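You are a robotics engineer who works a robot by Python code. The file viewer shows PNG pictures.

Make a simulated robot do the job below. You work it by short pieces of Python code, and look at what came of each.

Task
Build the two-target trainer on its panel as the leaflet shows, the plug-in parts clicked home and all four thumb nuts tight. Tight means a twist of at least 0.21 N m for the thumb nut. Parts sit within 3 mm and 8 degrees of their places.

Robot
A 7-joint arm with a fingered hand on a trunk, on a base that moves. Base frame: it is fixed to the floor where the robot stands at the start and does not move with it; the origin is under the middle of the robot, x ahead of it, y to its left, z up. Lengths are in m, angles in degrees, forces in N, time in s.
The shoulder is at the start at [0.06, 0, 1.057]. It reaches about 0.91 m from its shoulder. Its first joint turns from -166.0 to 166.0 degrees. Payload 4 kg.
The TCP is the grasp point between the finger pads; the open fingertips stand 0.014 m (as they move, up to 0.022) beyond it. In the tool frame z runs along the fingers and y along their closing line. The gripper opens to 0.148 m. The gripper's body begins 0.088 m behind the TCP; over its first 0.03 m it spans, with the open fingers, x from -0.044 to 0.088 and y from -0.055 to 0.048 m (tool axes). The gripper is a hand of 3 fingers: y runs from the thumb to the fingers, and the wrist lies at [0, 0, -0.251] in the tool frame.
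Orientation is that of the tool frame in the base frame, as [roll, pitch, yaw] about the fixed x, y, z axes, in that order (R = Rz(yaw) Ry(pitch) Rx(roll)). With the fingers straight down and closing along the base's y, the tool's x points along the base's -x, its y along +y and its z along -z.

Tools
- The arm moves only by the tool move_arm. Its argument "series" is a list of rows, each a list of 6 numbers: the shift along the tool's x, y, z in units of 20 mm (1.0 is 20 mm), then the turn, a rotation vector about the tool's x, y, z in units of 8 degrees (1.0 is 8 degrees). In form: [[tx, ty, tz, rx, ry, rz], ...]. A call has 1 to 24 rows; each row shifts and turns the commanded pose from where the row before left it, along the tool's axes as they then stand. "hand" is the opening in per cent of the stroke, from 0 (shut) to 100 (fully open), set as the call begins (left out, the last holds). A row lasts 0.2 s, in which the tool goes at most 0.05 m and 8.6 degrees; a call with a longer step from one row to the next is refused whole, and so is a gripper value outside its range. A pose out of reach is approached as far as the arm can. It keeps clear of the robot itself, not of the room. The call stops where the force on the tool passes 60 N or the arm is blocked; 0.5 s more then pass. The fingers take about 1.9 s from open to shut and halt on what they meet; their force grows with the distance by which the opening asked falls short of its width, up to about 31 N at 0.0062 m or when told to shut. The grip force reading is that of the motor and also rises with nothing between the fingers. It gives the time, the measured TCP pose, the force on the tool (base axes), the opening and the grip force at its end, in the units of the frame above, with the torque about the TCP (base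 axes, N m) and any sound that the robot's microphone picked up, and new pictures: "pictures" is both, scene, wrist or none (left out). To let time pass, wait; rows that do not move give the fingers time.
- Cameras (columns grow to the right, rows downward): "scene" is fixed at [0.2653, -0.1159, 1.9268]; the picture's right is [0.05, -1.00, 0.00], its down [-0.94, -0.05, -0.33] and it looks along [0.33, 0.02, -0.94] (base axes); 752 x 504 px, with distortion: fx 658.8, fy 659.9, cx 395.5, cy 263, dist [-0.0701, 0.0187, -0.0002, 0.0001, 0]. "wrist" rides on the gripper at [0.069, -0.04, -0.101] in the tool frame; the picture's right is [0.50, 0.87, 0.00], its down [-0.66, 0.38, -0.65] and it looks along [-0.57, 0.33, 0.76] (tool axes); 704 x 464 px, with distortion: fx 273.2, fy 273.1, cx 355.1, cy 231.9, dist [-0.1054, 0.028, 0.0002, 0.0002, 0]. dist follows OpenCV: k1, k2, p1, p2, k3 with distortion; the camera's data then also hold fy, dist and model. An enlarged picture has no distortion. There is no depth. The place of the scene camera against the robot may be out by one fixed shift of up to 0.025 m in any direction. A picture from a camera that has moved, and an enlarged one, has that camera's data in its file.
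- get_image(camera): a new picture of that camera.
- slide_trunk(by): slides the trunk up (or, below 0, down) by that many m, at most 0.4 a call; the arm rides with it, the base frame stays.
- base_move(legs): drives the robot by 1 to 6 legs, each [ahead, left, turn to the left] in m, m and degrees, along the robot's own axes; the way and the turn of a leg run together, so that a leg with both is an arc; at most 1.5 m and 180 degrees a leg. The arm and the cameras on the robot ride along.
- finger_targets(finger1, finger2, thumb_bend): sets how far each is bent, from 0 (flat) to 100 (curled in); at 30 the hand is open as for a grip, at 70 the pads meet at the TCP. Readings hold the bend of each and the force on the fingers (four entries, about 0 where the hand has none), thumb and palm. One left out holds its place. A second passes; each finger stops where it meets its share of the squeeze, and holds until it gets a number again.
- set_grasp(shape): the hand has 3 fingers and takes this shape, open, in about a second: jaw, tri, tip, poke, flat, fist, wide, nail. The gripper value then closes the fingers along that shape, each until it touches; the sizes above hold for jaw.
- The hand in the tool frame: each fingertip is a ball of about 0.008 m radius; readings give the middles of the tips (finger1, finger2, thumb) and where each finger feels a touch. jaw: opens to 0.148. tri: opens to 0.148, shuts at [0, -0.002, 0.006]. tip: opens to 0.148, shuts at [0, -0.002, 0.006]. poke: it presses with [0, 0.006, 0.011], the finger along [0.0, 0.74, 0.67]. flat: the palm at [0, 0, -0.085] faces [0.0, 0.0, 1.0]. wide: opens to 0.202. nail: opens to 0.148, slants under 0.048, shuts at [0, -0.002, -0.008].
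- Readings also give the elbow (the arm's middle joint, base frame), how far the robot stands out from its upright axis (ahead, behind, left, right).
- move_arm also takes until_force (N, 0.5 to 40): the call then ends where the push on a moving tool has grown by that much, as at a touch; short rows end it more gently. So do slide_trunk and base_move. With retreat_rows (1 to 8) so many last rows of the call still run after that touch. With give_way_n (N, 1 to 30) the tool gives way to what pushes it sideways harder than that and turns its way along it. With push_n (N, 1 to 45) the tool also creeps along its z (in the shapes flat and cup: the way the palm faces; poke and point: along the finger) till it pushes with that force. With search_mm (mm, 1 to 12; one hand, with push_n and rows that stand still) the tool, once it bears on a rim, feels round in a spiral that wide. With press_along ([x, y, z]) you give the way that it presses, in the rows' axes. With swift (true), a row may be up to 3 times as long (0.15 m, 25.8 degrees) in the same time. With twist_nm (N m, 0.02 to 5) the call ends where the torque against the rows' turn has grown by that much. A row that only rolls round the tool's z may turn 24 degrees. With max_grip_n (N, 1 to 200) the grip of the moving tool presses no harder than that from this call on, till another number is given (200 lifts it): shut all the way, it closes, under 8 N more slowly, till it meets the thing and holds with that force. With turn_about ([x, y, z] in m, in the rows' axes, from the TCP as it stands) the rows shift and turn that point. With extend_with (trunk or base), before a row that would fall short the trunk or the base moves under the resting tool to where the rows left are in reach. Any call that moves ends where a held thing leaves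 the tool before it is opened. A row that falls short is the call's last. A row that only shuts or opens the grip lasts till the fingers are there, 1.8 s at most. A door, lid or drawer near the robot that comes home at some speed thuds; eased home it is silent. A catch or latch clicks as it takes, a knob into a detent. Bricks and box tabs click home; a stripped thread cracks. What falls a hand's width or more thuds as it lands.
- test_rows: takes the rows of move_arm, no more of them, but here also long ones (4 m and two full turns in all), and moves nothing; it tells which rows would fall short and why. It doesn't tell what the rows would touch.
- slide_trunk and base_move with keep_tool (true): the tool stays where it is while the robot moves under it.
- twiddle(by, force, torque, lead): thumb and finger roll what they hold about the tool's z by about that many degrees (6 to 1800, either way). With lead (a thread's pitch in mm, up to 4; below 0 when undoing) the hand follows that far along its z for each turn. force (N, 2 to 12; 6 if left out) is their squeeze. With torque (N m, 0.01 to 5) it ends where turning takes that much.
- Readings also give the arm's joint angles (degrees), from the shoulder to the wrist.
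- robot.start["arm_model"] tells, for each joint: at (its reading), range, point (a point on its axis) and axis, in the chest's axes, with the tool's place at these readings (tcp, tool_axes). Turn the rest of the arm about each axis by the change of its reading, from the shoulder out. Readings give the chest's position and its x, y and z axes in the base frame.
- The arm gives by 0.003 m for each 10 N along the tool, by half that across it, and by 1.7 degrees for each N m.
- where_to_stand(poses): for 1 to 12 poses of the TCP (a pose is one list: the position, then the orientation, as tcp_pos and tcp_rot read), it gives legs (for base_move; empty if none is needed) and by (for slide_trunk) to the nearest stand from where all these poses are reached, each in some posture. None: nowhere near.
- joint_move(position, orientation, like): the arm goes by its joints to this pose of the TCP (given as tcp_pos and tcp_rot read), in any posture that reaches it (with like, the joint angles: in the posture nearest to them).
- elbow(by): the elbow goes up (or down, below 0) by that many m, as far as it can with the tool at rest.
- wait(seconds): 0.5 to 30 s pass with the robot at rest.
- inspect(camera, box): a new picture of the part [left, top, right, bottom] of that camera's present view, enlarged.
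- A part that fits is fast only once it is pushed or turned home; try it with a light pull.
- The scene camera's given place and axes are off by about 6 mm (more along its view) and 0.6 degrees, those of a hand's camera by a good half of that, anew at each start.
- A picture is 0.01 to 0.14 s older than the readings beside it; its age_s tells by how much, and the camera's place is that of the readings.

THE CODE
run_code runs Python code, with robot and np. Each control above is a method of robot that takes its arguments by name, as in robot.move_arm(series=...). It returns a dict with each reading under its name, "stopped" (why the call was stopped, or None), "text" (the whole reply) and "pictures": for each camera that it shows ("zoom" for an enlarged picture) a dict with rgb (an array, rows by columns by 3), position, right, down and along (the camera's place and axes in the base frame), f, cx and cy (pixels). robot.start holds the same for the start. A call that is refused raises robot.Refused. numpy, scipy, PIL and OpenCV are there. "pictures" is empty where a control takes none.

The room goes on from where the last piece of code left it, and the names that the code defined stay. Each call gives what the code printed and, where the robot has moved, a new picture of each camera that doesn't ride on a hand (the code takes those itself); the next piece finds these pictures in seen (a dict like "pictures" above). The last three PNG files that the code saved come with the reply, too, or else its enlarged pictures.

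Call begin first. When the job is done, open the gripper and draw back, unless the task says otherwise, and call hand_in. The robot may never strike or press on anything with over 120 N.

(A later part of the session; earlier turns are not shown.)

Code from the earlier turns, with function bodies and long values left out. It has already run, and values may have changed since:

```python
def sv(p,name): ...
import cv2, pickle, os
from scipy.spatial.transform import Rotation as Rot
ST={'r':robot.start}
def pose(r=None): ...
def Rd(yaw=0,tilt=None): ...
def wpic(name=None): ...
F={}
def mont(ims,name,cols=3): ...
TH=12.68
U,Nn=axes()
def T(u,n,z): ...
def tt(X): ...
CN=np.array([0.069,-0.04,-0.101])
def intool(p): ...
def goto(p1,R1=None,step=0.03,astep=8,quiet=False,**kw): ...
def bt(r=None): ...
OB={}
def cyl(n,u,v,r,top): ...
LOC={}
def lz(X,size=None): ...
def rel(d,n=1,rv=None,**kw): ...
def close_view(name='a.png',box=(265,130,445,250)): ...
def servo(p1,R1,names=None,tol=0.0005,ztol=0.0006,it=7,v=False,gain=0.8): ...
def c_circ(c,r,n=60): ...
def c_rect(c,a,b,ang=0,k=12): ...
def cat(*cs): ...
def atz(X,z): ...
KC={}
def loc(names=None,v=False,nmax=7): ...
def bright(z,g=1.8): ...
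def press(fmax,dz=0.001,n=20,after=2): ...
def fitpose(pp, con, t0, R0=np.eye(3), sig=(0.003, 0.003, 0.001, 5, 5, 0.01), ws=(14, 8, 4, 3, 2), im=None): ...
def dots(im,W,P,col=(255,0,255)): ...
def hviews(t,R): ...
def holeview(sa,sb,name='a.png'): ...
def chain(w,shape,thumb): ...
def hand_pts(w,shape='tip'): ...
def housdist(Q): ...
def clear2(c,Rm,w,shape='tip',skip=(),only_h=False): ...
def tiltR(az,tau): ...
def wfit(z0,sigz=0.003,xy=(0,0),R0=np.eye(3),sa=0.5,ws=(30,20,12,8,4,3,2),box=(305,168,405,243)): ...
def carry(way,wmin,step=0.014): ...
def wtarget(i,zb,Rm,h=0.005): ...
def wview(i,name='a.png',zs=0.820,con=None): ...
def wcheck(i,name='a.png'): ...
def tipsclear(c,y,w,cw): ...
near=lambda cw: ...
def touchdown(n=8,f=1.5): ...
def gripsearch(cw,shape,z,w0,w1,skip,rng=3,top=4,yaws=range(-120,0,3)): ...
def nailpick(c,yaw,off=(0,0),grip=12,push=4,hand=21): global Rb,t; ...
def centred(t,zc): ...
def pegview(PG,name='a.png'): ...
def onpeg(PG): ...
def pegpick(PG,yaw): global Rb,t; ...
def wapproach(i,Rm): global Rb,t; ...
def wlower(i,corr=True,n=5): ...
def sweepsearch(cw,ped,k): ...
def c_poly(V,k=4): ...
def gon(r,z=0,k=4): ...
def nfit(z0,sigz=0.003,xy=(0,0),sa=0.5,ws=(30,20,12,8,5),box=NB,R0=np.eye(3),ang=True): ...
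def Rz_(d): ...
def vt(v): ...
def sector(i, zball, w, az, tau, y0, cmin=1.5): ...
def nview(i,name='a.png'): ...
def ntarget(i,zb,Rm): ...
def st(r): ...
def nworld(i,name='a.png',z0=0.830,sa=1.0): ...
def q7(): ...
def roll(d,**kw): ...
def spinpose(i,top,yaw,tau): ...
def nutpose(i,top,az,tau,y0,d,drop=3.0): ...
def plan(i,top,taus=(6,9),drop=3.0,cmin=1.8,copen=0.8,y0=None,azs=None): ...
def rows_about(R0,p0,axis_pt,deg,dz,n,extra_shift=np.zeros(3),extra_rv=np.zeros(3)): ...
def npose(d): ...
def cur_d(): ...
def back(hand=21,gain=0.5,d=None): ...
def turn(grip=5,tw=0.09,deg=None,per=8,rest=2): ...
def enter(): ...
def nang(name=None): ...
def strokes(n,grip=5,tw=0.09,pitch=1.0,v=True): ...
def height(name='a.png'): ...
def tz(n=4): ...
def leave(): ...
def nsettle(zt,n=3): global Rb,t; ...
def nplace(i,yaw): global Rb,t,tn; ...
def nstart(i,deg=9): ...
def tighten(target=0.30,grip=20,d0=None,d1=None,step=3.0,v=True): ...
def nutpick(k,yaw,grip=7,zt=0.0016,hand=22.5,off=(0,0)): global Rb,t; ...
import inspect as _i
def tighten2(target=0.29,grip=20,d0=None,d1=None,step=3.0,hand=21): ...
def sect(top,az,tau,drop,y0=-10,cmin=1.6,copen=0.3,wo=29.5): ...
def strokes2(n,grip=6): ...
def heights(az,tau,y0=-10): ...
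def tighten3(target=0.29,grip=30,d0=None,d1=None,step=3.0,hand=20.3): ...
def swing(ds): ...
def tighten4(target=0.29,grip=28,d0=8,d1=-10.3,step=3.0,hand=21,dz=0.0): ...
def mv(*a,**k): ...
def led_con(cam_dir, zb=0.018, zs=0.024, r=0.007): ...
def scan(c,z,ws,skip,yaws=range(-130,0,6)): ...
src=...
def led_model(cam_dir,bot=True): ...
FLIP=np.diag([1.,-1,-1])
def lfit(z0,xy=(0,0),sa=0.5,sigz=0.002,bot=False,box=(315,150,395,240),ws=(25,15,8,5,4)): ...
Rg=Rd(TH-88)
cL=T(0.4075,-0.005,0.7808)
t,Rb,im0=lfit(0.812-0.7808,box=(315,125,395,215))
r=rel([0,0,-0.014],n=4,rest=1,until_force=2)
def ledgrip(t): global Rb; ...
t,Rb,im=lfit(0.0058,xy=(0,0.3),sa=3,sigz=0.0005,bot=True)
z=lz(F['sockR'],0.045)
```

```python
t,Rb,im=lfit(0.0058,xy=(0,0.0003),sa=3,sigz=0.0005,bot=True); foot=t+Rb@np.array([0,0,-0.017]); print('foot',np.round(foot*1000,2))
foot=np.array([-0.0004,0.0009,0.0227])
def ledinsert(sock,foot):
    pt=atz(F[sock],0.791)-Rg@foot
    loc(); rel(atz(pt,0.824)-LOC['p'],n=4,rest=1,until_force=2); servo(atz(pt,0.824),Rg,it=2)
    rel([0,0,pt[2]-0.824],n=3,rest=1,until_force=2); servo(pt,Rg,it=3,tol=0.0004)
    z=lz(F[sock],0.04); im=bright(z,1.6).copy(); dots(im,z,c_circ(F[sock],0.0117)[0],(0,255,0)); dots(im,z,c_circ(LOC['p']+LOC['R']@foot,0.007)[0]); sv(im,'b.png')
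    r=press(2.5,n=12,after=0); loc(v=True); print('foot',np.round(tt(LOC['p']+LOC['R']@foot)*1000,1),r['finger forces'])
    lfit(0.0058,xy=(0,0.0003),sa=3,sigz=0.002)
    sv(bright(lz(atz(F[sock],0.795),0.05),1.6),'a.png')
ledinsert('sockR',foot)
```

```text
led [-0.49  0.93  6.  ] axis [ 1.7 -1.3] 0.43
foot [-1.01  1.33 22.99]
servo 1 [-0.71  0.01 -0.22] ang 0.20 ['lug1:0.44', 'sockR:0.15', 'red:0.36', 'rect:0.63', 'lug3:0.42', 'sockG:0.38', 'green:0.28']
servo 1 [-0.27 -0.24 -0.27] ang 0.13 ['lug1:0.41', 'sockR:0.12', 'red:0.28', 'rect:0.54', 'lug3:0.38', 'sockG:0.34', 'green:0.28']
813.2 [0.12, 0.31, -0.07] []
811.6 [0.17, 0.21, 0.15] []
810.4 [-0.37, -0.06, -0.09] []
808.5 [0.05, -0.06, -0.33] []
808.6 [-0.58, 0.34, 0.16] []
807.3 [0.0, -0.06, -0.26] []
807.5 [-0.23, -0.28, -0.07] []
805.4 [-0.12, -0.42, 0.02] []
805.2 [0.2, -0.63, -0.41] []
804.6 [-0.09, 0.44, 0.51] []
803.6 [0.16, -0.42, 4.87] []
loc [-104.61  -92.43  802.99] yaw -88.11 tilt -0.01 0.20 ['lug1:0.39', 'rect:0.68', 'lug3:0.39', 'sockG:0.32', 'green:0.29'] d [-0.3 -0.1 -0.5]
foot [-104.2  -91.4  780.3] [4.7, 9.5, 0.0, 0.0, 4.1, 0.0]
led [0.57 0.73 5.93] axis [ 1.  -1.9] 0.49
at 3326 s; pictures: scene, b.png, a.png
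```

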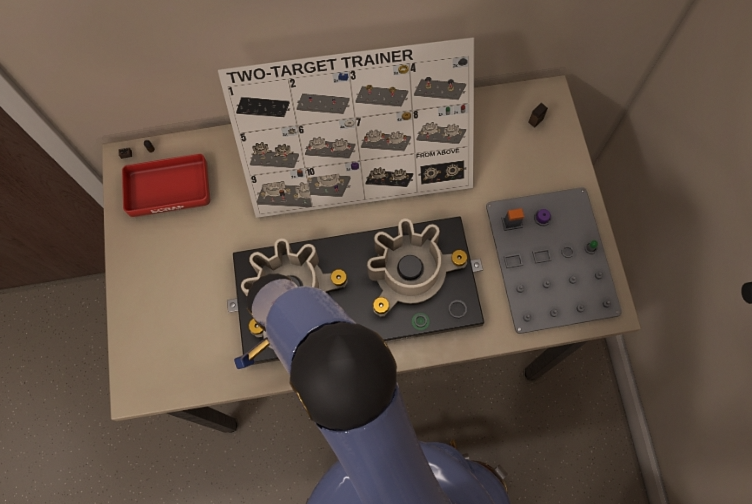

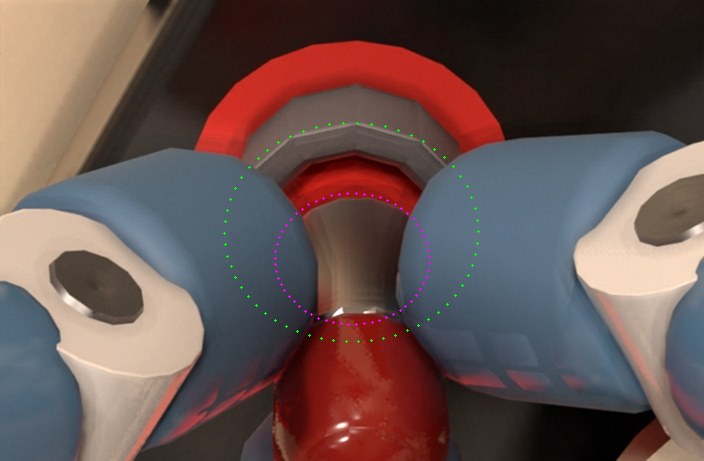

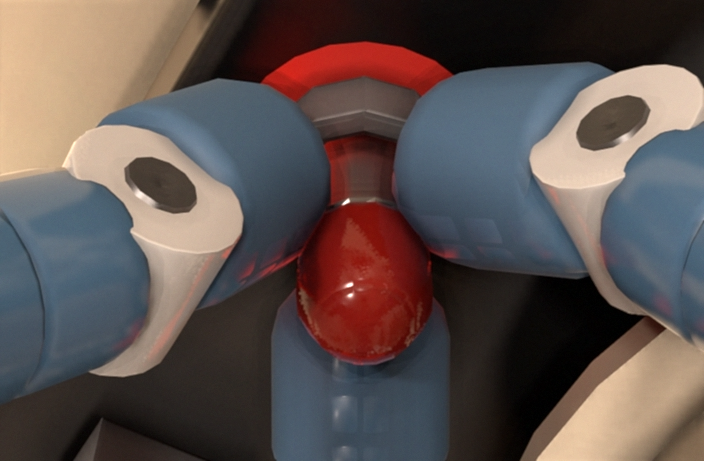

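```python
def ledpress(sock,fmax=22):
    r=rel([0,0,0.001],rest=1); r=mv([[0]*6]*3,hand=15); st(r)
    r=rel([0,0,0.030],n=5,rest=1); st(r); servo(atz(F[sock],0.836),Rg,it=2)
    t,Rb,im0=lfit(0.836-0.797,box=(315,115,395,205),sa=1.5,sigz=0.003); w=LOC['p']+LOC['R']@t; print('lamp foot',np.round(tt(w)*1000-[0,0,17],1))
    r=mv([[0]*6]*4,hand=0,max_grip_n=8); st(r)
    rel([0,0,-0.004],n=2,rest=1,until_force=2)
    r=press(fmax,n=22,after=1); st(r); return im0
im0=ledpress('sockR')
r=rel([0,0,0.012],n=3,rest=1); mv([[0]*6]*3,hand=15); servo(atz(F['sockR'],0.836),Rg,it=2)
t,Rb,im=lfit(0.836-0.797,box=(315,115,395,205),sa=1.5,sigz=0.003); w=LOC['p']+LOC['R']@t; print('lamp foot',np.round(tt(w)*1000-[0,0,17],1)); mont([im0,im],'a.png')
```

```text
[-105.1  -92.2  803. ] yaw -88.1 [-0.06, 0.07, 0.82] Tz 0.01 [0.1, 0.0, 0.0, 0.1, 0.1, 0.0] 0.0228  []
[-105.8  -93.8  834.4] yaw -88.1 [0.3, -0.1, -0.1] Tz 0.0 [0.0, 0.0, 0.1, 0.0, 0.0, 0.0] 0.0228  []
servo 1 [ 0.3  -0.7   0.42] ang 0.15 ['lug1:0.32', 'sockR:0.40', 'red:0.57', 'rect:0.61', 'lug3:0.40', 'sockG:0.66', 'green:0.41']
led [ 0.14 -0.37 38.81] axis [0.5 0.2] 0.74
lamp foot [-105.   -91.8  779.8]
[-105.7  -91.6  836.4] yaw -88.1 [0.0, -0.08, 0.0] Tz -0.03 [0.1, 0.0, 0.1, 0.1, 0.0, 0.0] 0.0  []
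833.3 [-0.1, -0.01, -0.31] []
831.5 [-0.27, 0.14, 0.07] []
830.9 [-0.01, -0.03, -0.21] []
829.7 [0.13, 0.03, -0.13] []
828.0 [-0.32, -0.46, 0.07] []
827.0 [0.09, -0.23, -0.14] []
   !! 3339.0 heard: snap
827.0 [0.86, -0.56, 1.61] ['heard: snap']
827.0 [0.69, -1.02, 1.15] []
[-106.   -92.7  827. ] yaw -88.1 [0.69, -1.02, 1.15] Tz -0.02 [0.0, 0.0, 0.0, 0.0, 0.0, 0.0] 0.0  []
servo 1 [ 0.06 -0.05 -0.54] ang 0.22 ['lug1:0.40', 'sockR:0.38', 'red:0.58', 'rect:0.66', 'lug3:0.41', 'sockG:0.70', 'green:0.44']
led [ 0.54 -0.46 39.15] axis [0.5 0.1] 0.71
lamp foot [-105.2  -92.4  780.4]
at 3343 s; pictures: scene, a.png
```

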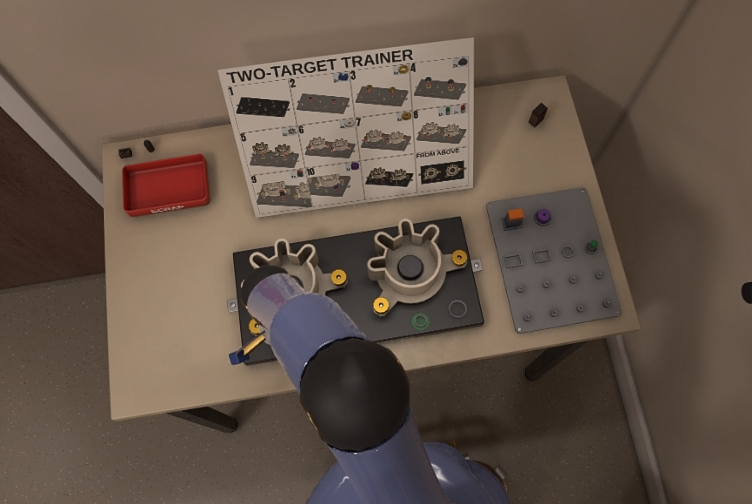

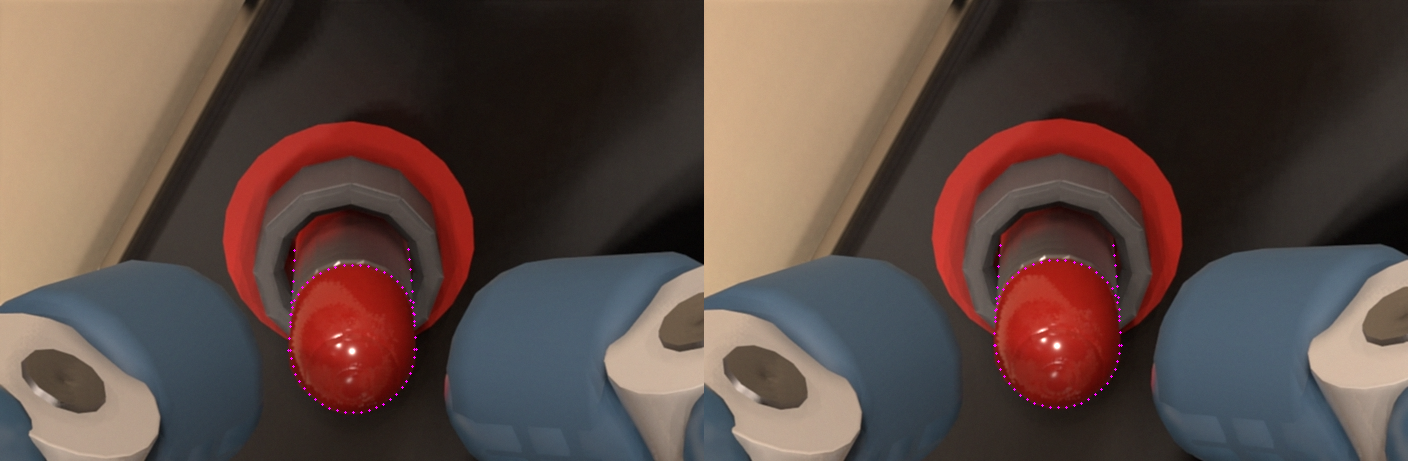

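```python
OB.pop('ledR'); cyl('lampR',-104.6,-92.1,7,813.5)
goto(T(-0.1046,-0.095,0.885),Rg,quiet=True); mv([[0]*6]*2,hand=18)
goto(T(0.25,-0.10,0.885),Rg,quiet=True); goto(T(0.4525,-0.005,0.87),Rg,quiet=True); goto(T(0.4525,-0.005,0.835),Rg,quiet=True); loc(v=True)
cL=T(0.4525,-0.005,0.7808)
rel(atz(cL,0.812)-LOC['p'],n=4,rest=1,until_force=3); servo(atz(cL,0.812),Rg,it=2)
t,Rb,im0=lfit(0.812-0.7808,box=(315,125,395,215))
p,R=pose(); r=rel(R@(t-[0,-0.0005,0.016]),n=4,rest=1,until_force=2); t,Rb,im=lfit(0.016); st(r); loc(v=True)
mont([im0,im],'a.png')
```

```text
loc [452.55  -3.05 834.16] yaw -88.03 tilt 0.13 -0.22 ['pd02:0.37', 'nest:0.40', 'pd03:0.32', 'pd13:0.33', 'pu:0.77', 'scrBR:0.19'] d [ 1.  -0.5  0.1]
servo 1 [-0.03  0.34  0.74] ang 0.44 ['pd02:0.36', 'nest:0.42', 'pd03:0.28', 'pd13:0.29', 'pu:0.77']
led [-0.49  0.48 30.64] axis [0.1 0. ] 0.76
led [ 0.13 -1.75 16.62] axis [ 0.1 -0. ] 0.86
[452.9  -3.3 798.1] yaw -88.0 [-0.1, 0.4, -0.3] Tz -0.01 [0.0, 0.0, 0.0, 0.0, 0.0, 0.0] 0.0255  []
loc [453.2   -2.91 796.6 ] yaw -88.01 tilt -0.26 -0.10 ['pd02:0.36', 'nest:0.38', 'pd03:0.26', 'pd13:0.28', 'pu:0.79'] d [ 0.8  0.3 -0.1]
at 3354 s; pictures: scene, a.png
```

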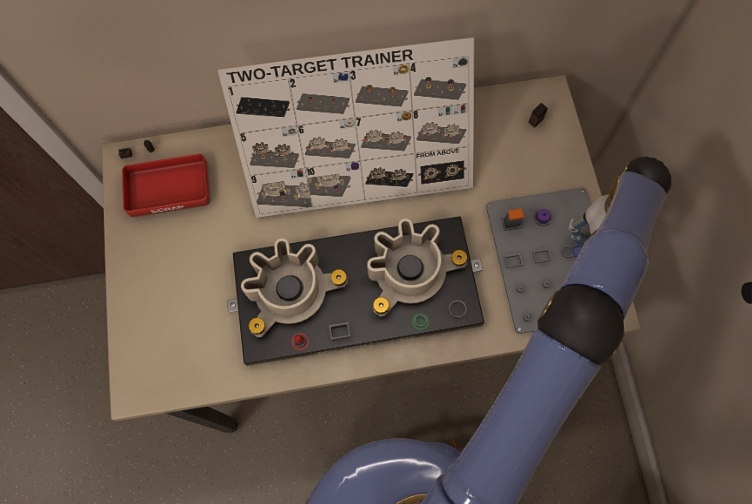

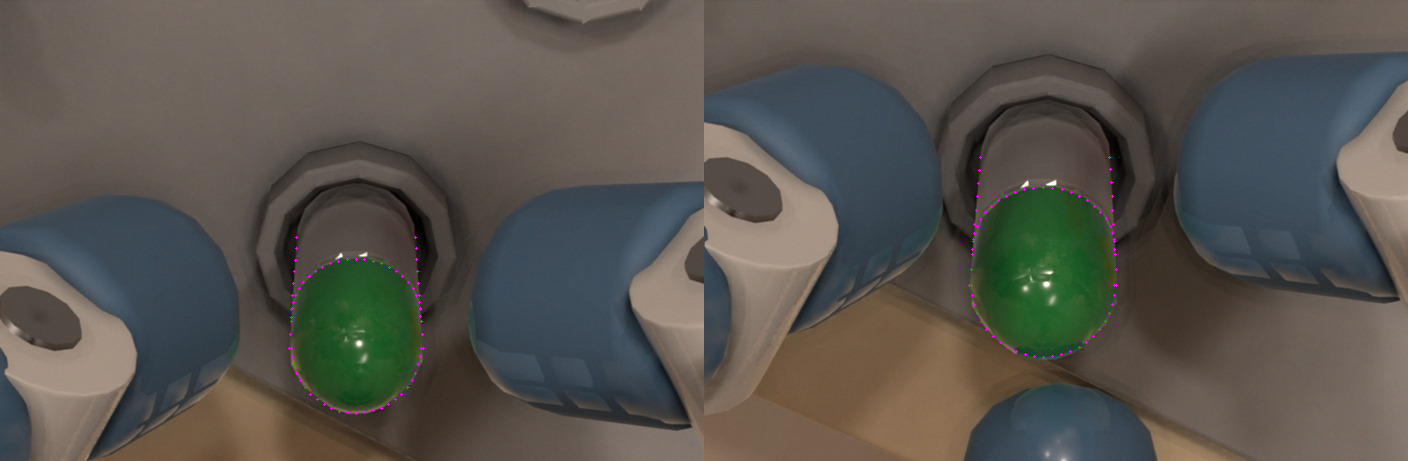

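```python
src=_i.getsource(ledgrip).replace('aim=np.array([0.0002,-0.0008,0.0058])','aim=np.array([0.0,0.0002,0.0058])'); exec(src)
t=ledgrip(t)
carry([(452,-6,835,-88),(440,-25,865,-88),(390,-60,880,-88),(320,-90,880,-88),(250,-100,880,-88),(180,-100,880,-88),(110.7,-92.1,875,-88),(110.7,-92.1,845,-88)],0.008)
loc(v=True)
t,Rb,im=lfit(0.0058,xy=(0,0.0003),sa=3,sigz=0.0005,bot=True); print('foot',np.round((t+Rb@np.array([0,0,-0.017]))*1000,2)); sv(im,'b.png')
```

```text
led [0.47 0.82 4.71] axis [ 0.2 -0.1] 0.64
led [0.65 0.88 6.57] axis [ 0.1 -0.1] 0.69
[451.2  -5.6 789.1] yaw -88.0 [-0.03, -0.21, 0.37] Tz 0.01 [0.0, 0.0, 0.1, 0.0, 0.0, 0.0] 0.0255  []
t=3357.8 T=[451.2  -5.6 789. ] yaw-TH=-88.0 tilt=(-0.3,-0.0) F=(-0.5,0.0,0.8) Tq=[-0.02, -0.03, 0.01] w=0.0095 g=4.9 q7=-44.2 stop=None | mean force: [0.11, 0.24, 0.21] | touch: [[0.0048, 0.0044, 0.0049], [-0.0073, 0.0043, 0.0056], [-0.0009, -0.0056, 0.0058]]
led [-1.06  1.15  5.1 ] axis [ 3.9 -2.9] 0.44
t=3359.0 T=[451.6  -6.9 803.2] yaw-TH=-88.0 tilt=(-0.3,-0.0) F=(0.4,0.0,-0.1) Tq=[-0.01, 0.01, -0.01] w=0.0095 g=5.0 q7=-44.2 stop=None | touch: [[0.0045, 0.0037, 0.0049], [-0.0078, 0.0046, 0.0051], [-0.0017, -0.0053, 0.0061]]
led [-2.61  2.18  7.99] axis [-0.6 -0.8] 0.41
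t=3369.7 T=[110.3 -91.1 843.4] yaw-TH=-88.0 tilt=(0.1,0.2) F=(-0.3,-0.5,0.6) Tq=[0.0, 0.01, -0.01] w=0.0103 g=3.2 q7=-9.5 stop=None | touch: [[0.0056, 0.0043, 0.0048], [-0.0074, 0.0037, 0.005], [-0.0007, -0.0057, 0.0067]]
loc [111.34 -91.45 843.55] yaw -88.06 tilt 0.05 0.25 ['lug3:0.43', 'sockG:0.66', 'green:0.71', 'lug2:0.14', 'buzz:0.32', 'lug4:0.20', 'pd00:0.28'] d [ 0.6  0.9 -0. ]
led [-0.97  1.3   6.17] axis [ 2.  -1.3] 0.4
foot [-1.57  1.7  23.16]
at 3370 s; pictures: scene, a.png, b.png
```

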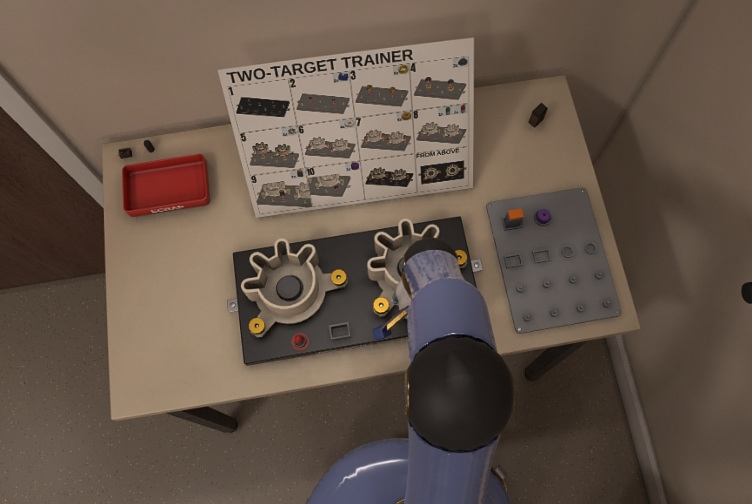

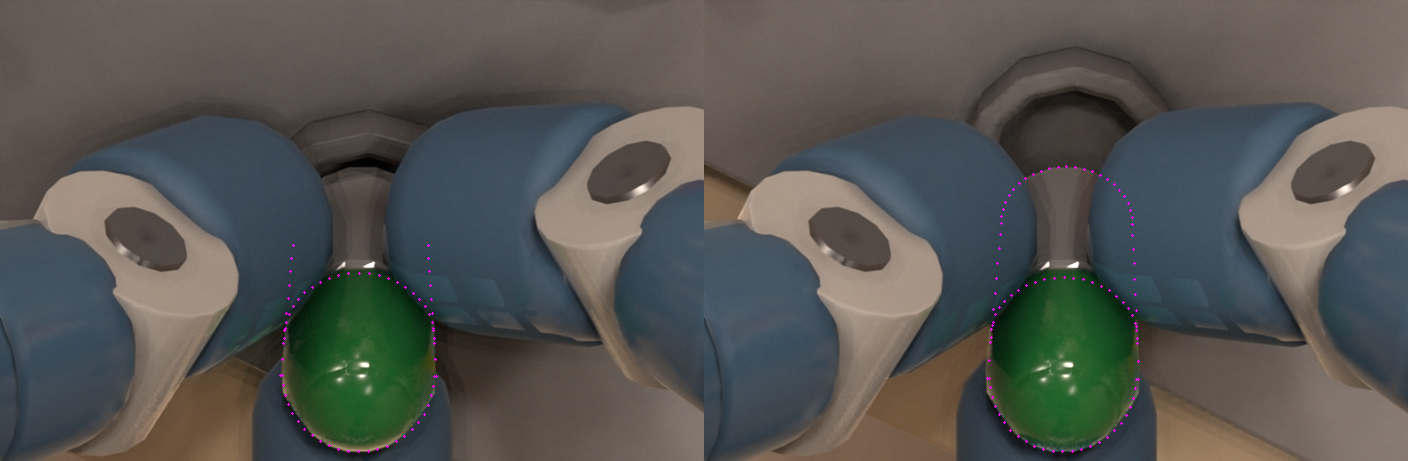

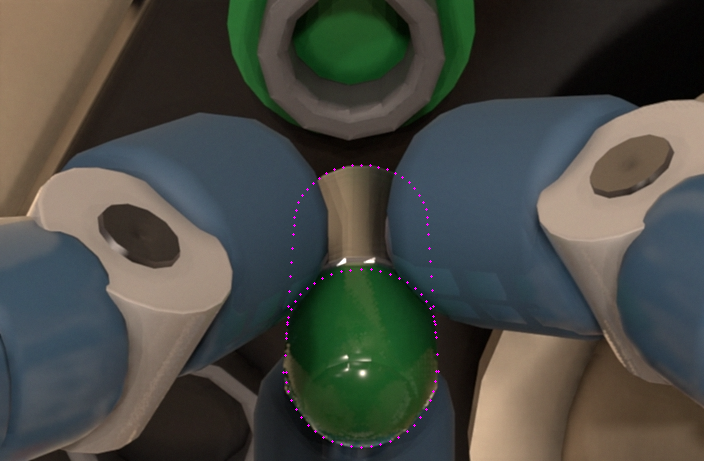

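```python
foot=np.array([-0.0010,0.0012,0.0227]); KC.pop('sockR',None)
src=_i.getsource(ledinsert).replace('n=12,after=0','n=9,after=0'); exec(src)
ledinsert('sockG',foot)
zf=tt(LOC['p']+LOC['R']@foot)[2]*1000
if zf<784:
    im0=ledpress('sockG')
    r=rel([0,0,0.012],n=3,rest=1); mv([[0]*6]*3,hand=15); servo(atz(F['sockG'],0.836),Rg,it=2)
    t,Rb,im=lfit(0.836-0.797,box=(315,115,395,205),sa=1.5,sigz=0.003); w=LOC['p']+LOC['R']@t; print('lamp foot',np.round(tt(w)*1000-[0,0,17],1)); mont([im0,im],'c.png')
```

```text
servo 1 [ 0.11 -0.24  0.03] ang 0.32 ['lug3:0.46', 'sockG:0.16', 'green:0.33', 'buzz:0.58', 'lug4:0.27', 'pd00:0.31']
servo 1 [-0.22  0.1  -0.01] ang 0.25 ['lug3:0.45', 'green:0.24', 'buzz:0.61', 'lug4:0.28', 'pd00:0.30', 'nest1:0.23']
813.0 [-0.18, 0.25, -0.2] []
813.1 [-0.19, 0.06, -0.42] []
810.8 [0.18, 0.32, -0.31] []
809.8 [-0.28, 0.2, 0.45] []
809.7 [-0.1, -0.15, 0.16] []
809.1 [0.23, -0.76, 2.14] []
808.6 [-0.03, -1.27, 2.73] []
loc [109.21 -93.8  807.97] yaw -87.99 tilt -0.09 -0.18 ['lug3:0.43', 'green:0.18', 'buzz:0.61', 'lug4:0.24', 'pd00:0.23', 'nest1:0.27'] d [-1.7 -0.3  0.9]
foot [110.1 -92.6 785.3] [4.3, 5.8, 0.0, 0.0, 4.7, 0.0]
led [-1.09  1.1   5.49] axis [ 0.4 -1.3] 0.37
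at 3379 s; pictures: scene, b.png, a.png
```

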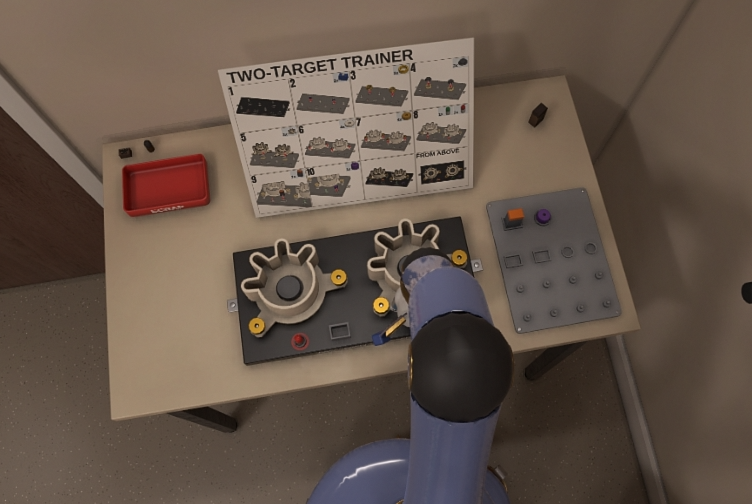

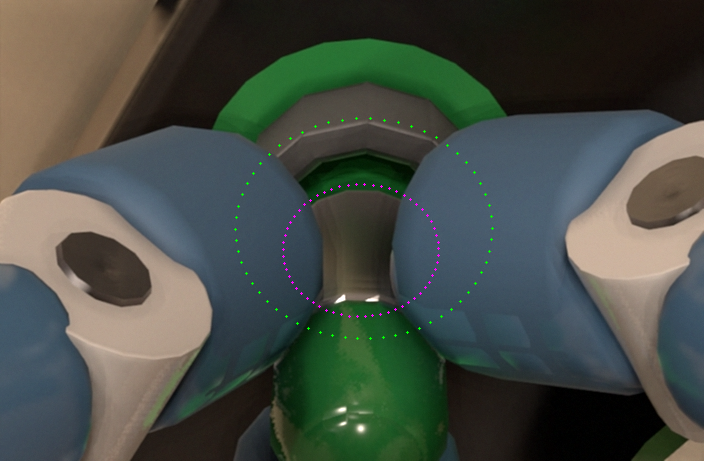

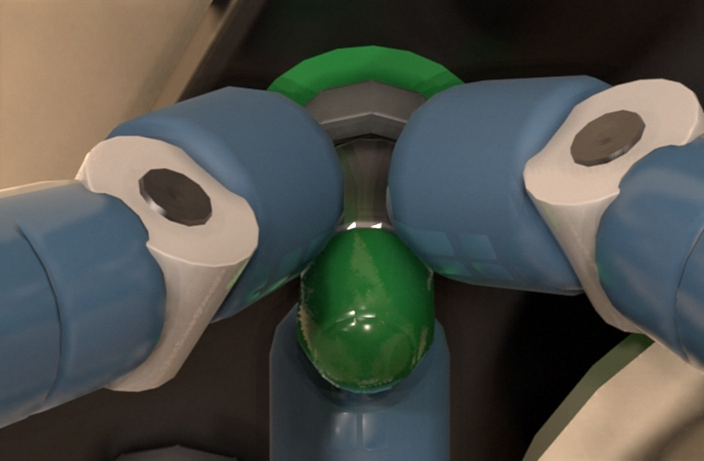

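```python
r=rel(np.array([0,0,0.001])+0.001*U+0.0006*Nn,rest=2); st(r); loc(v=True); print('foot',np.round(tt(LOC['p']+LOC['R']@foot)*1000,1))
r=press(2.5,n=5,after=0); loc(v=True); print('foot',np.round(tt(LOC['p']+LOC['R']@foot)*1000,1),r['finger forces'])
lfit(0.0058,xy=(0,0.0003),sa=3,sigz=0.002); sv(bright(lz(atz(F['sockG'],0.795),0.05),1.6),'a.png')
```

```text
[107.7 -92.6 808.9] yaw -88.0 [0.4, -0.86, 1.98] Tz 0.01 [3.8, 5.1, 0.0, 0.0, 4.2, 0.0] 0.01  []
loc [109.19 -93.81 808.21] yaw -87.98 tilt -0.10 -0.19 ['lug3:0.40', 'green:0.18', 'buzz:0.62', 'lug4:0.27', 'pd00:0.23', 'nest1:0.26'] d [-1.7 -0.3  0.9]
foot [110.1 -92.6 785.5]
806.8 [-0.17, -0.42, 0.48] []
806.3 [0.1, -0.22, -0.55] []
805.6 [0.02, -0.18, 0.6] []
805.3 [0.08, 0.11, 0.73] []
803.8 [0.51, 0.52, 4.73] []
loc [110.28 -93.26 803.75] yaw -88.00 tilt -0.03 -0.09 ['lug3:0.40', 'green:0.17', 'buzz:0.68', 'lug4:0.23', 'pd00:0.21', 'nest1:0.25'] d [-0.2 -0.  -0.2]
foot [111.2 -92.1 781. ] [4.7, 8.4, 0.1, 0.1, 3.7, 0.1]
led [-0.02  1.    5.46] axis [ 1.3 -1.6] 0.5
at 3384 s; pictures: scene, a.png
```

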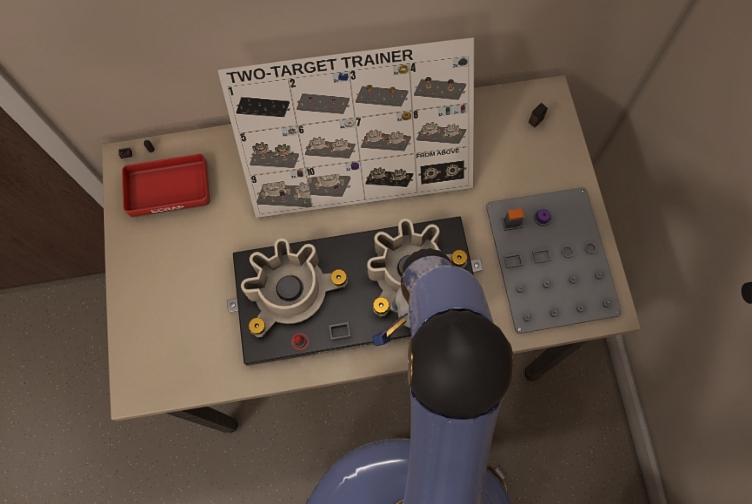

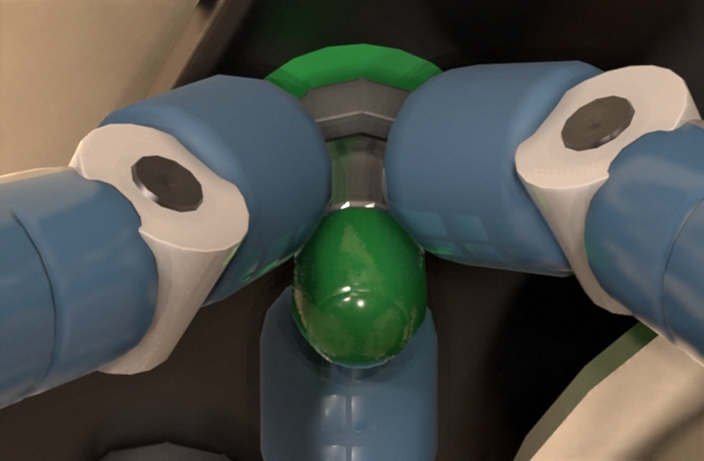

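```python
im0=ledpress('sockG')
r=rel([0,0,0.012],n=3,rest=1); mv([[0]*6]*3,hand=15); servo(atz(F['sockG'],0.836),Rg,it=2)
t,Rb,im=lfit(0.836-0.797,box=(315,115,395,205),sa=1.5,sigz=0.003); w=LOC['p']+LOC['R']@t; print('lamp foot',np.round(tt(w)*1000-[0,0,17],1)); mont([im0,im],'a.png')
```

```text
[109.1 -93.6 803.6] yaw -88.1 [0.14, 0.0, 0.51] Tz -0.02 [0.0, 0.1, 0.0, 0.0, 0.0, 0.0] 0.0233  []
[108.7 -93.  834.6] yaw -88.1 [-0.2, -0.2, -0.9] Tz -0.02 [0.0, 0.0, 0.0, 0.0, 0.1, 0.0] 0.0233  []
servo 1 [ 0.71 -0.08 -0.69] ang 0.22 ['lug3:0.43', 'sockG:0.43', 'green:0.56', 'lug2:0.13', 'buzz:0.59', 'lug4:0.25', 'pd00:0.27']
led [-0.06  0.12 39.12] axis [ 0.4 -0.3] 0.67
lamp foot [110.  -92.1 780.6]
[108.4 -91.9 837.9] yaw -88.1 [-0.05, 0.0, -0.18] Tz 0.0 [0.0, 0.0, 0.0, 0.0, 0.1, 0.1] 0.0002  []
831.5 [-0.35, 0.21, -0.02] []
831.5 [0.0, -0.08, 0.31] []
830.6 [0.13, 0.2, -0.56] []
830.3 [0.13, -0.11, 0.15] []
827.7 [0.07, 0.31, -0.13] []
   !! 3395.8 heard: snap
827.7 [0.48, -0.61, 2.16] ['heard: snap']
827.4 [0.59, -0.67, 3.35] []
[108.5 -92.3 827.4] yaw -88.1 [0.59, -0.67, 3.35] Tz 0.03 [0.0, 0.0, 0.0, 0.1, 0.0, 0.0] 0.0002  []
servo 1 [0.06 0.33 0.02] ang 0.21 ['lug3:0.45', 'sockG:0.42', 'green:0.60', 'lug2:0.14', 'buzz:0.60', 'lug4:0.26', 'pd10:0.14', 'pd00:0.32']
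led [ 0.4   0.26 38.58] axis [ 0.2 -0.2] 0.73
lamp foot [110.2 -92.4 780.4]
at 3400 s; pictures: scene, a.png
```

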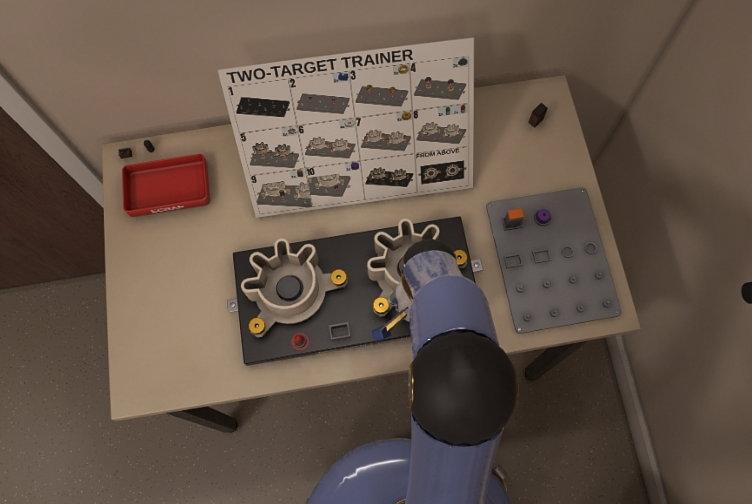

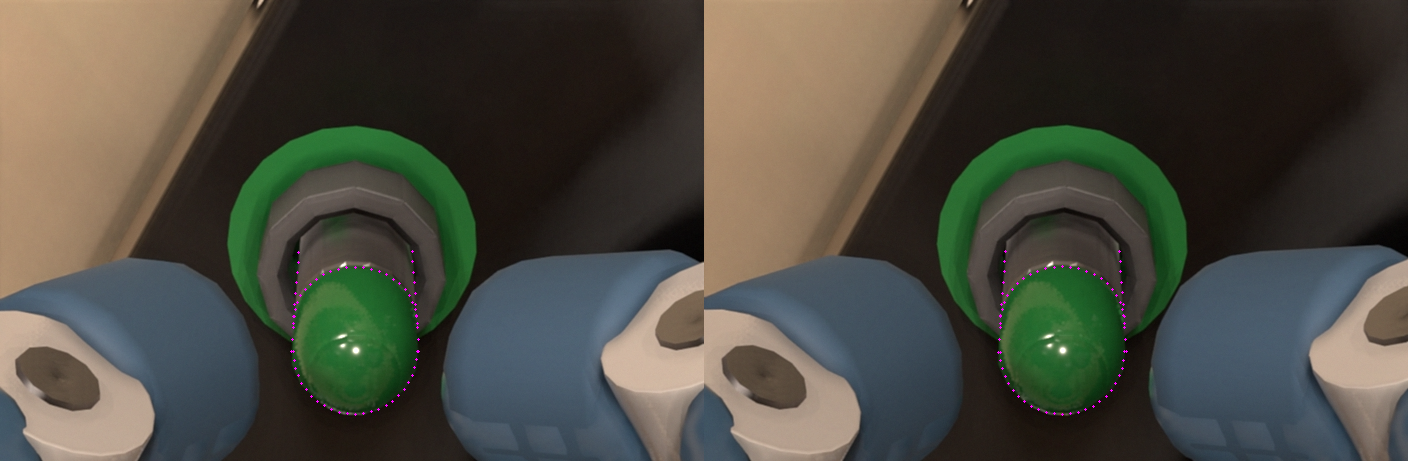

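```python
OB.pop('ledG'); cyl('lampG',110.7,-92.1,7,813.5); KC.pop('sockG',None)
Rg=Rd(TH-90)
goto(T(0.1107,-0.095,0.89),Rg,quiet=True); mv([[0]*6]*2,hand=29)
goto(T(0.26,-0.06,0.89),Rg,quiet=True); goto(T(0.3177,0.0745,0.88),Rg,quiet=True); goto(T(0.3177,0.0745,0.85),Rg,quiet=True); loc(v=True)
print([clear2(np.r_[317.7,74.5,z_],Rg,43,skip=('orange','nestor')) for z_ in (850,820,803)])
z1=lz(T(0.3177,0.070,0.79),0.06); im=bright(z1,1.5).copy()
for zz in (0.8095,0.7687): dots(im,z1,c_rect(T(0.3177,0.070,zz),0.027,0.0175)[0],(0,255,0))
sv(cv2.resize(im,None,fx=1.8,fy=1.8,interpolation=cv2.INTER_CUBIC),'a.png'); wpic('w.png')
```

```text
loc [318.48  74.65 849.18] yaw -90.04 tilt 0.29 -0.09 ['nest1:0.67', 'scrBL:0.39', 'pd00:0.23', 'nest:0.62', 'pu:0.69', 'pd01:0.25', 'pd02:0.25'] d [ 1.   0.6 -0. ]
[(59.4, 'pu'), (33.8, 'pu'), (22.9, 'pu')]
at 3405 s; pictures: scene, a.png, w.png
```

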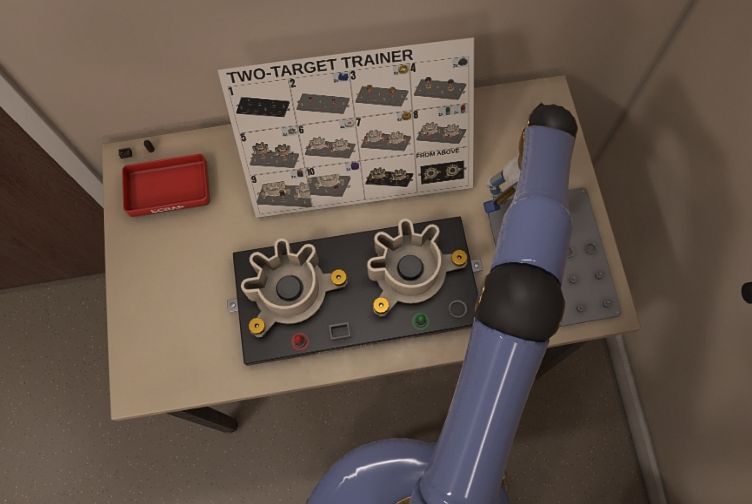

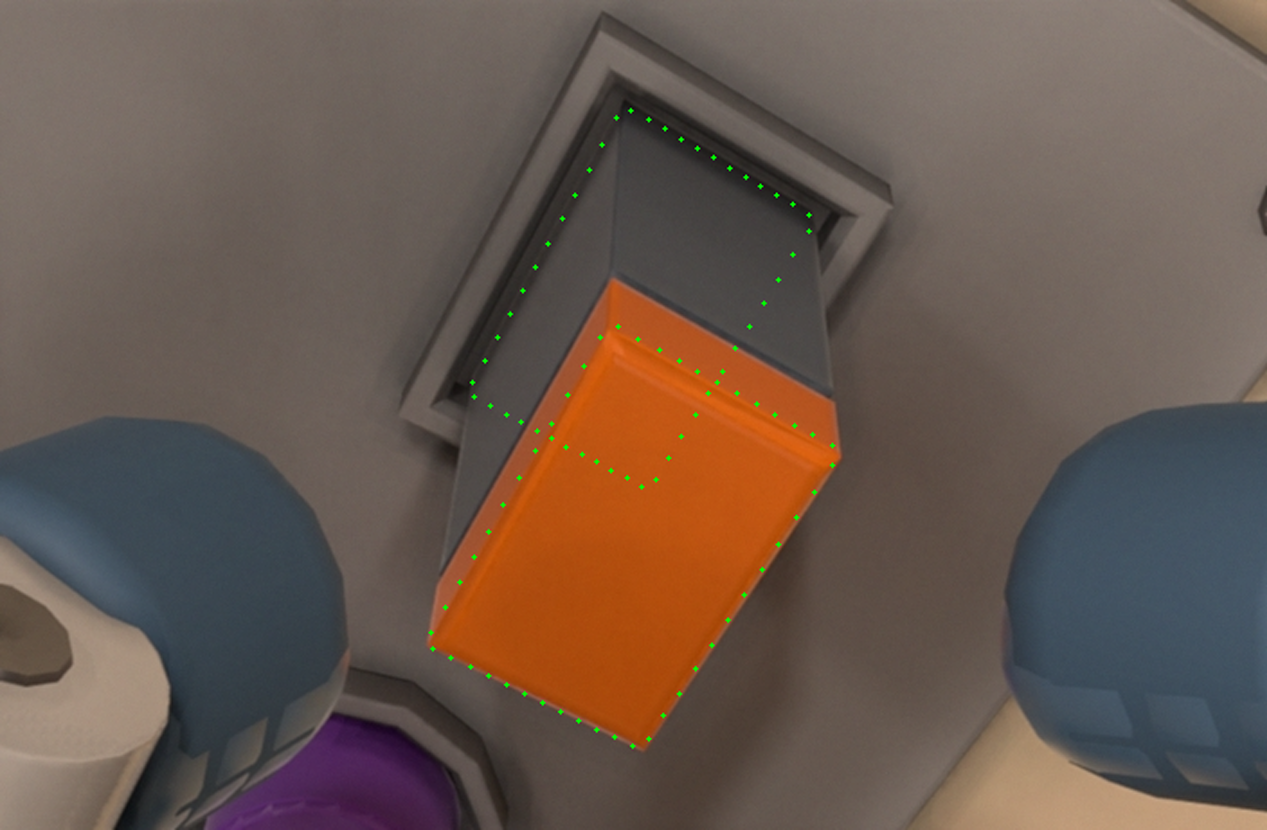

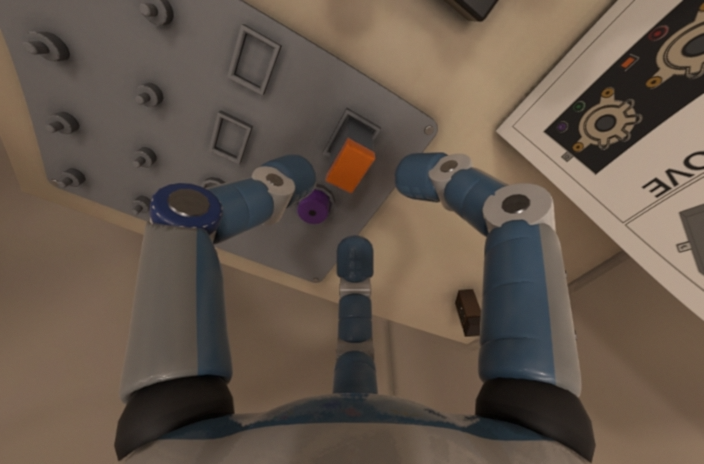

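```python
def seg(a,b,k=10):
    a=np.array(a,float);b=np.array(b,float); s=np.linspace(0.08,0.92,k)[:,None]; return a+(b-a)*s,np.tile((b-a)/np.linalg.norm(b-a),(k,1))
def bat_model(bot=False,H=0.047,band=0.008,a=0.01325,b=0.00875):
    S=[seg((a,-b,-0.0005),(a,b,-0.0005)),seg((a,b,-0.0005),(-a,b,-0.0005)),seg((-a,b,-band),(-a,-b,-band)),seg((-a,-b,-band),(a,-b,-band)),seg((a,-b,0),(a,-b,-0.038)),seg((-a,b,0),(-a,b,-0.038))]
    if bot: S+=[seg((-a,b,-H),(-a,-b,-H)),seg((-a,-b,-H),(a,-b,-H))]
    return cat(*S)
RO=np.diag([-1.,1,-1])
def bfit(t0,sa=0.5,sigz=0.002,bot=False,box=(295,120,425,250),ws=(20,12,8,5,4),**kw):
    z=intool(close_view(None,box)); im=bright(z,1.5).copy(); con=bat_model(bot,**kw)
    t,R,q=fitpose2(z,con,np.array(t0,float),RO,sig=(0.003,0.003,sigz,sa,sa,4),ws=ws); dots(im,z,con[0]@R.T+t,(0,255,0))
    print('block top',np.round(t*1000,2),'rot',Rot.from_matrix(R@RO).as_rotvec(degrees=True).round(1),round(q,2)); return t,R,im
RW=np.c_[U,Nn,[0,0,1]]
for band in (0.007,0.008,0.009):
    t,R,q=fitpose2(z1,bat_model(band=band),T(0.3177,0.070,0.811),RW,sig=(0.0005,0.0005,0.003,0.3,0.3,3),ws=(12,8,5,3)); print(band,np.round(tt(t)*1000,2),Rot.from_matrix(R@RW.T).as_rotvec(degrees=True).round(1),q)
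servo(T(0.3177,0.0745,0.85),Rg,it=1)
r=rel([0,0,-0.022],n=4,rest=1,until_force=2); servo(T(0.3177,0.0745,0.828),Rg,it=2)
t,Rb,im=bfit((0,-0.0045,0.017),box=(295,110,425,230)); sv(im,'a.png')
```

```text
0.007 [316.69  69.68 811.47] [-0.4 -0.   0.7] 0.7666666666666667
0.008 [317.39  70.   810.35] [-0.1  0.   0.2] 0.8833333333333333
0.009 [318.06  70.35 809.47] [ 0.2  0.3 -0.3] 0.9333333333333333
servo 0 [-0.85 -0.2   0.01] ang 0.26 ['nest1:0.66', 'scrBL:0.42', 'pd00:0.23', 'pu:0.69', 'nest:0.60', 'pd01:0.25', 'pd02:0.26']
servo 1 [-0.61 -0.31  0.09] ang 0.25 ['nest1:0.64', 'scrBL:0.39', 'pd00:0.19', 'nest:0.59', 'pu:0.68', 'pd01:0.23', 'pd02:0.22']
block top [ 0.99 -4.87 17.35] rot [ 0.2 -0.3 -0.5] 0.85
at 3408 s; pictures: scene, a.png
```

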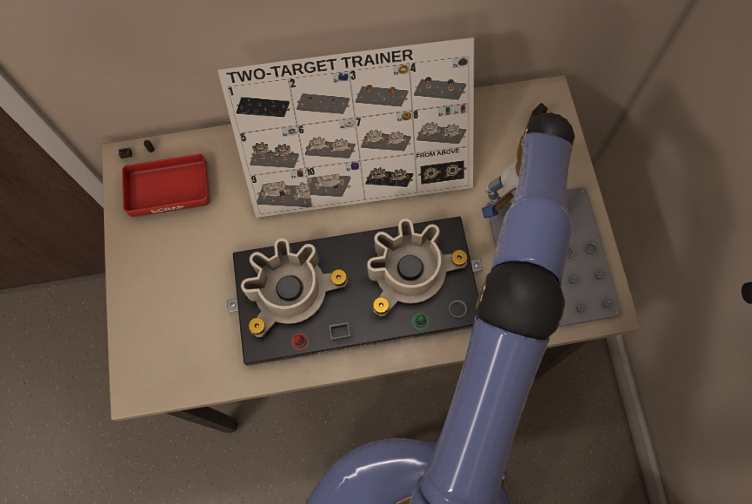

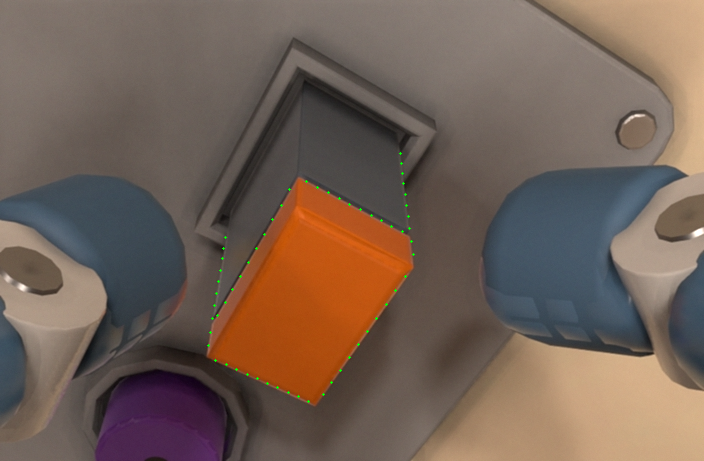

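```python
aim=np.array([0,-0.0046,-0.0065]); BB=(290,145,430,275)
p,R=pose(); r=rel(R@(t-aim-[0,0,0.008]),n=4,rest=1,until_force=2); t,Rb,im=bfit(aim+[0,0,0.008],box=BB,band=0.0085)
r=rel(R@(t-aim),n=2,rest=1,until_force=2); t,Rb,im=bfit(aim,box=BB,band=0.0085)
if np.linalg.norm((t-aim)[:2])>0.0007: r=rel(R@(t-aim),rest=2); t,Rb,im=bfit(aim,box=BB,band=0.0085)
st(r); r=mv([[0]*6]*6,hand=0,max_grip_n=6); r=mv([[0]*6]*2); bt(r); print(r['finger forces'],r['fingertips'])
t,Rb,im0=bfit(aim,sa=3,sigz=0.001,box=BB,band=0.0085); sv(im0,'a.png')
```

```text
block top [ 1.01 -5.12  1.71] rot [ 0.1 -0.2 -0.1] 0.9
block top [-0.95 -4.73 -6.22] rot [-0.1 -0.5 -0.1] 0.88
block top [ 0.08 -4.8  -6.47] rot [-0.  -0.4 -0.1] 0.88
[316.7  72.9 805.4] yaw -90.0 [0.04, 0.31, -0.13] Tz -0.01 [0.1, 0.1, 0.1, 0.0, 0.0, 0.0] 0.0419  []
t=3413.4 T=[316.8  73.1 805.1] yaw-TH=-90.0 tilt=(-0.2,-0.0) F=(0.2,0.4,0.5) Tq=[0.01, -0.02, -0.02] w=0.0223 g=4.0 q7=-26.2 stop=None | mean force: [0.02, 0.06, 0.67] | touch: [[0.0132, 0.0026, 0.0049], [-0.0131, 0.0043, 0.006], [-0.0003, -0.0131, 0.0053]]
[3.0, 4.1, 0.0, 0.0, 4.9, 0.1] [[0.0163, 0.0098, 0.0053], [-0.0146, 0.0096, 0.0058], [-0.0006, -0.0189, 0.0056]]
block top [ 1.33 -5.27 -6.62] rot [-0.1 -0.4  1.2] 0.78
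at 3413 s; pictures: scene, a.png
```

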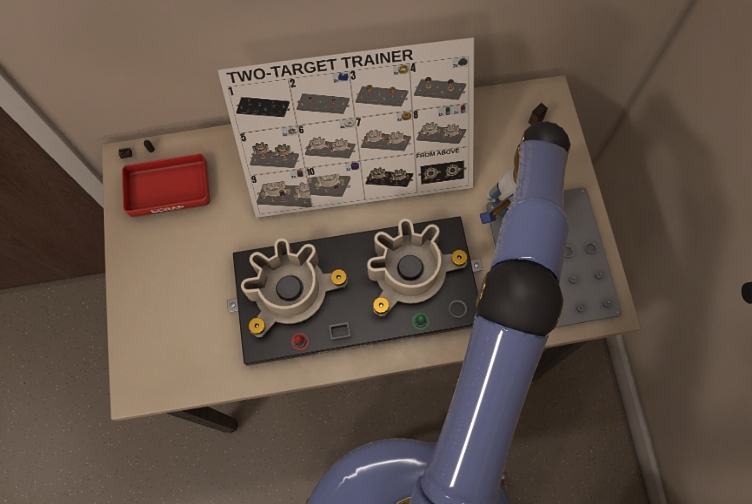

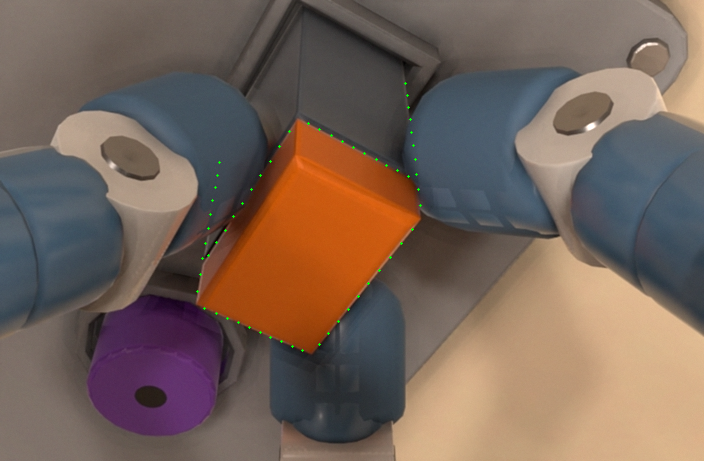

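```python
BB=(290,125,430,275)
r=rel([0,0,0.0035],n=2,rest=3); st(r); t,Rb,im0=bfit(t,sa=3,sigz=0.001,box=BB,band=0.0085)
r=mv([[0]*6]*5); t,Rb,im0=bfit(t,sa=3,sigz=0.001,box=BB,band=0.0085)
if np.degrees(Rot.from_matrix(Rb@RO).magnitude())<4:
    r=rel([0,0,0.012],n=4,rest=2); st(r)
t,Rb,im=bfit(t,sa=3,sigz=0.001,box=BB,band=0.0085,bot=True,H=0.046); mont([im0,im],'a.png')
```

```text
[315.9  74.8 807.6] yaw -90.0 [-0.34, -0.1, -0.23] Tz 0.03 [2.8, 4.3, 0.0, 0.0, 5.8, 0.1] 0.0212  []
block top [ 1.12 -5.43 -6.33] rot [-0.4  0.3  1.6] 0.77
block top [ 1.08 -5.42 -6.25] rot [-0.6  0.2  1.7] 0.77
[315.6  74.5 820. ] yaw -90.0 [-0.08, -0.05, -0.32] Tz -0.01 [3.0, 4.2, 0.0, 0.1, 5.8, 0.0] 0.0207  []
block top [ 0.88 -5.49 -5.76] rot [-1.5 -0.4  2.1] 0.75
at 3417 s; pictures: scene, a.png
```

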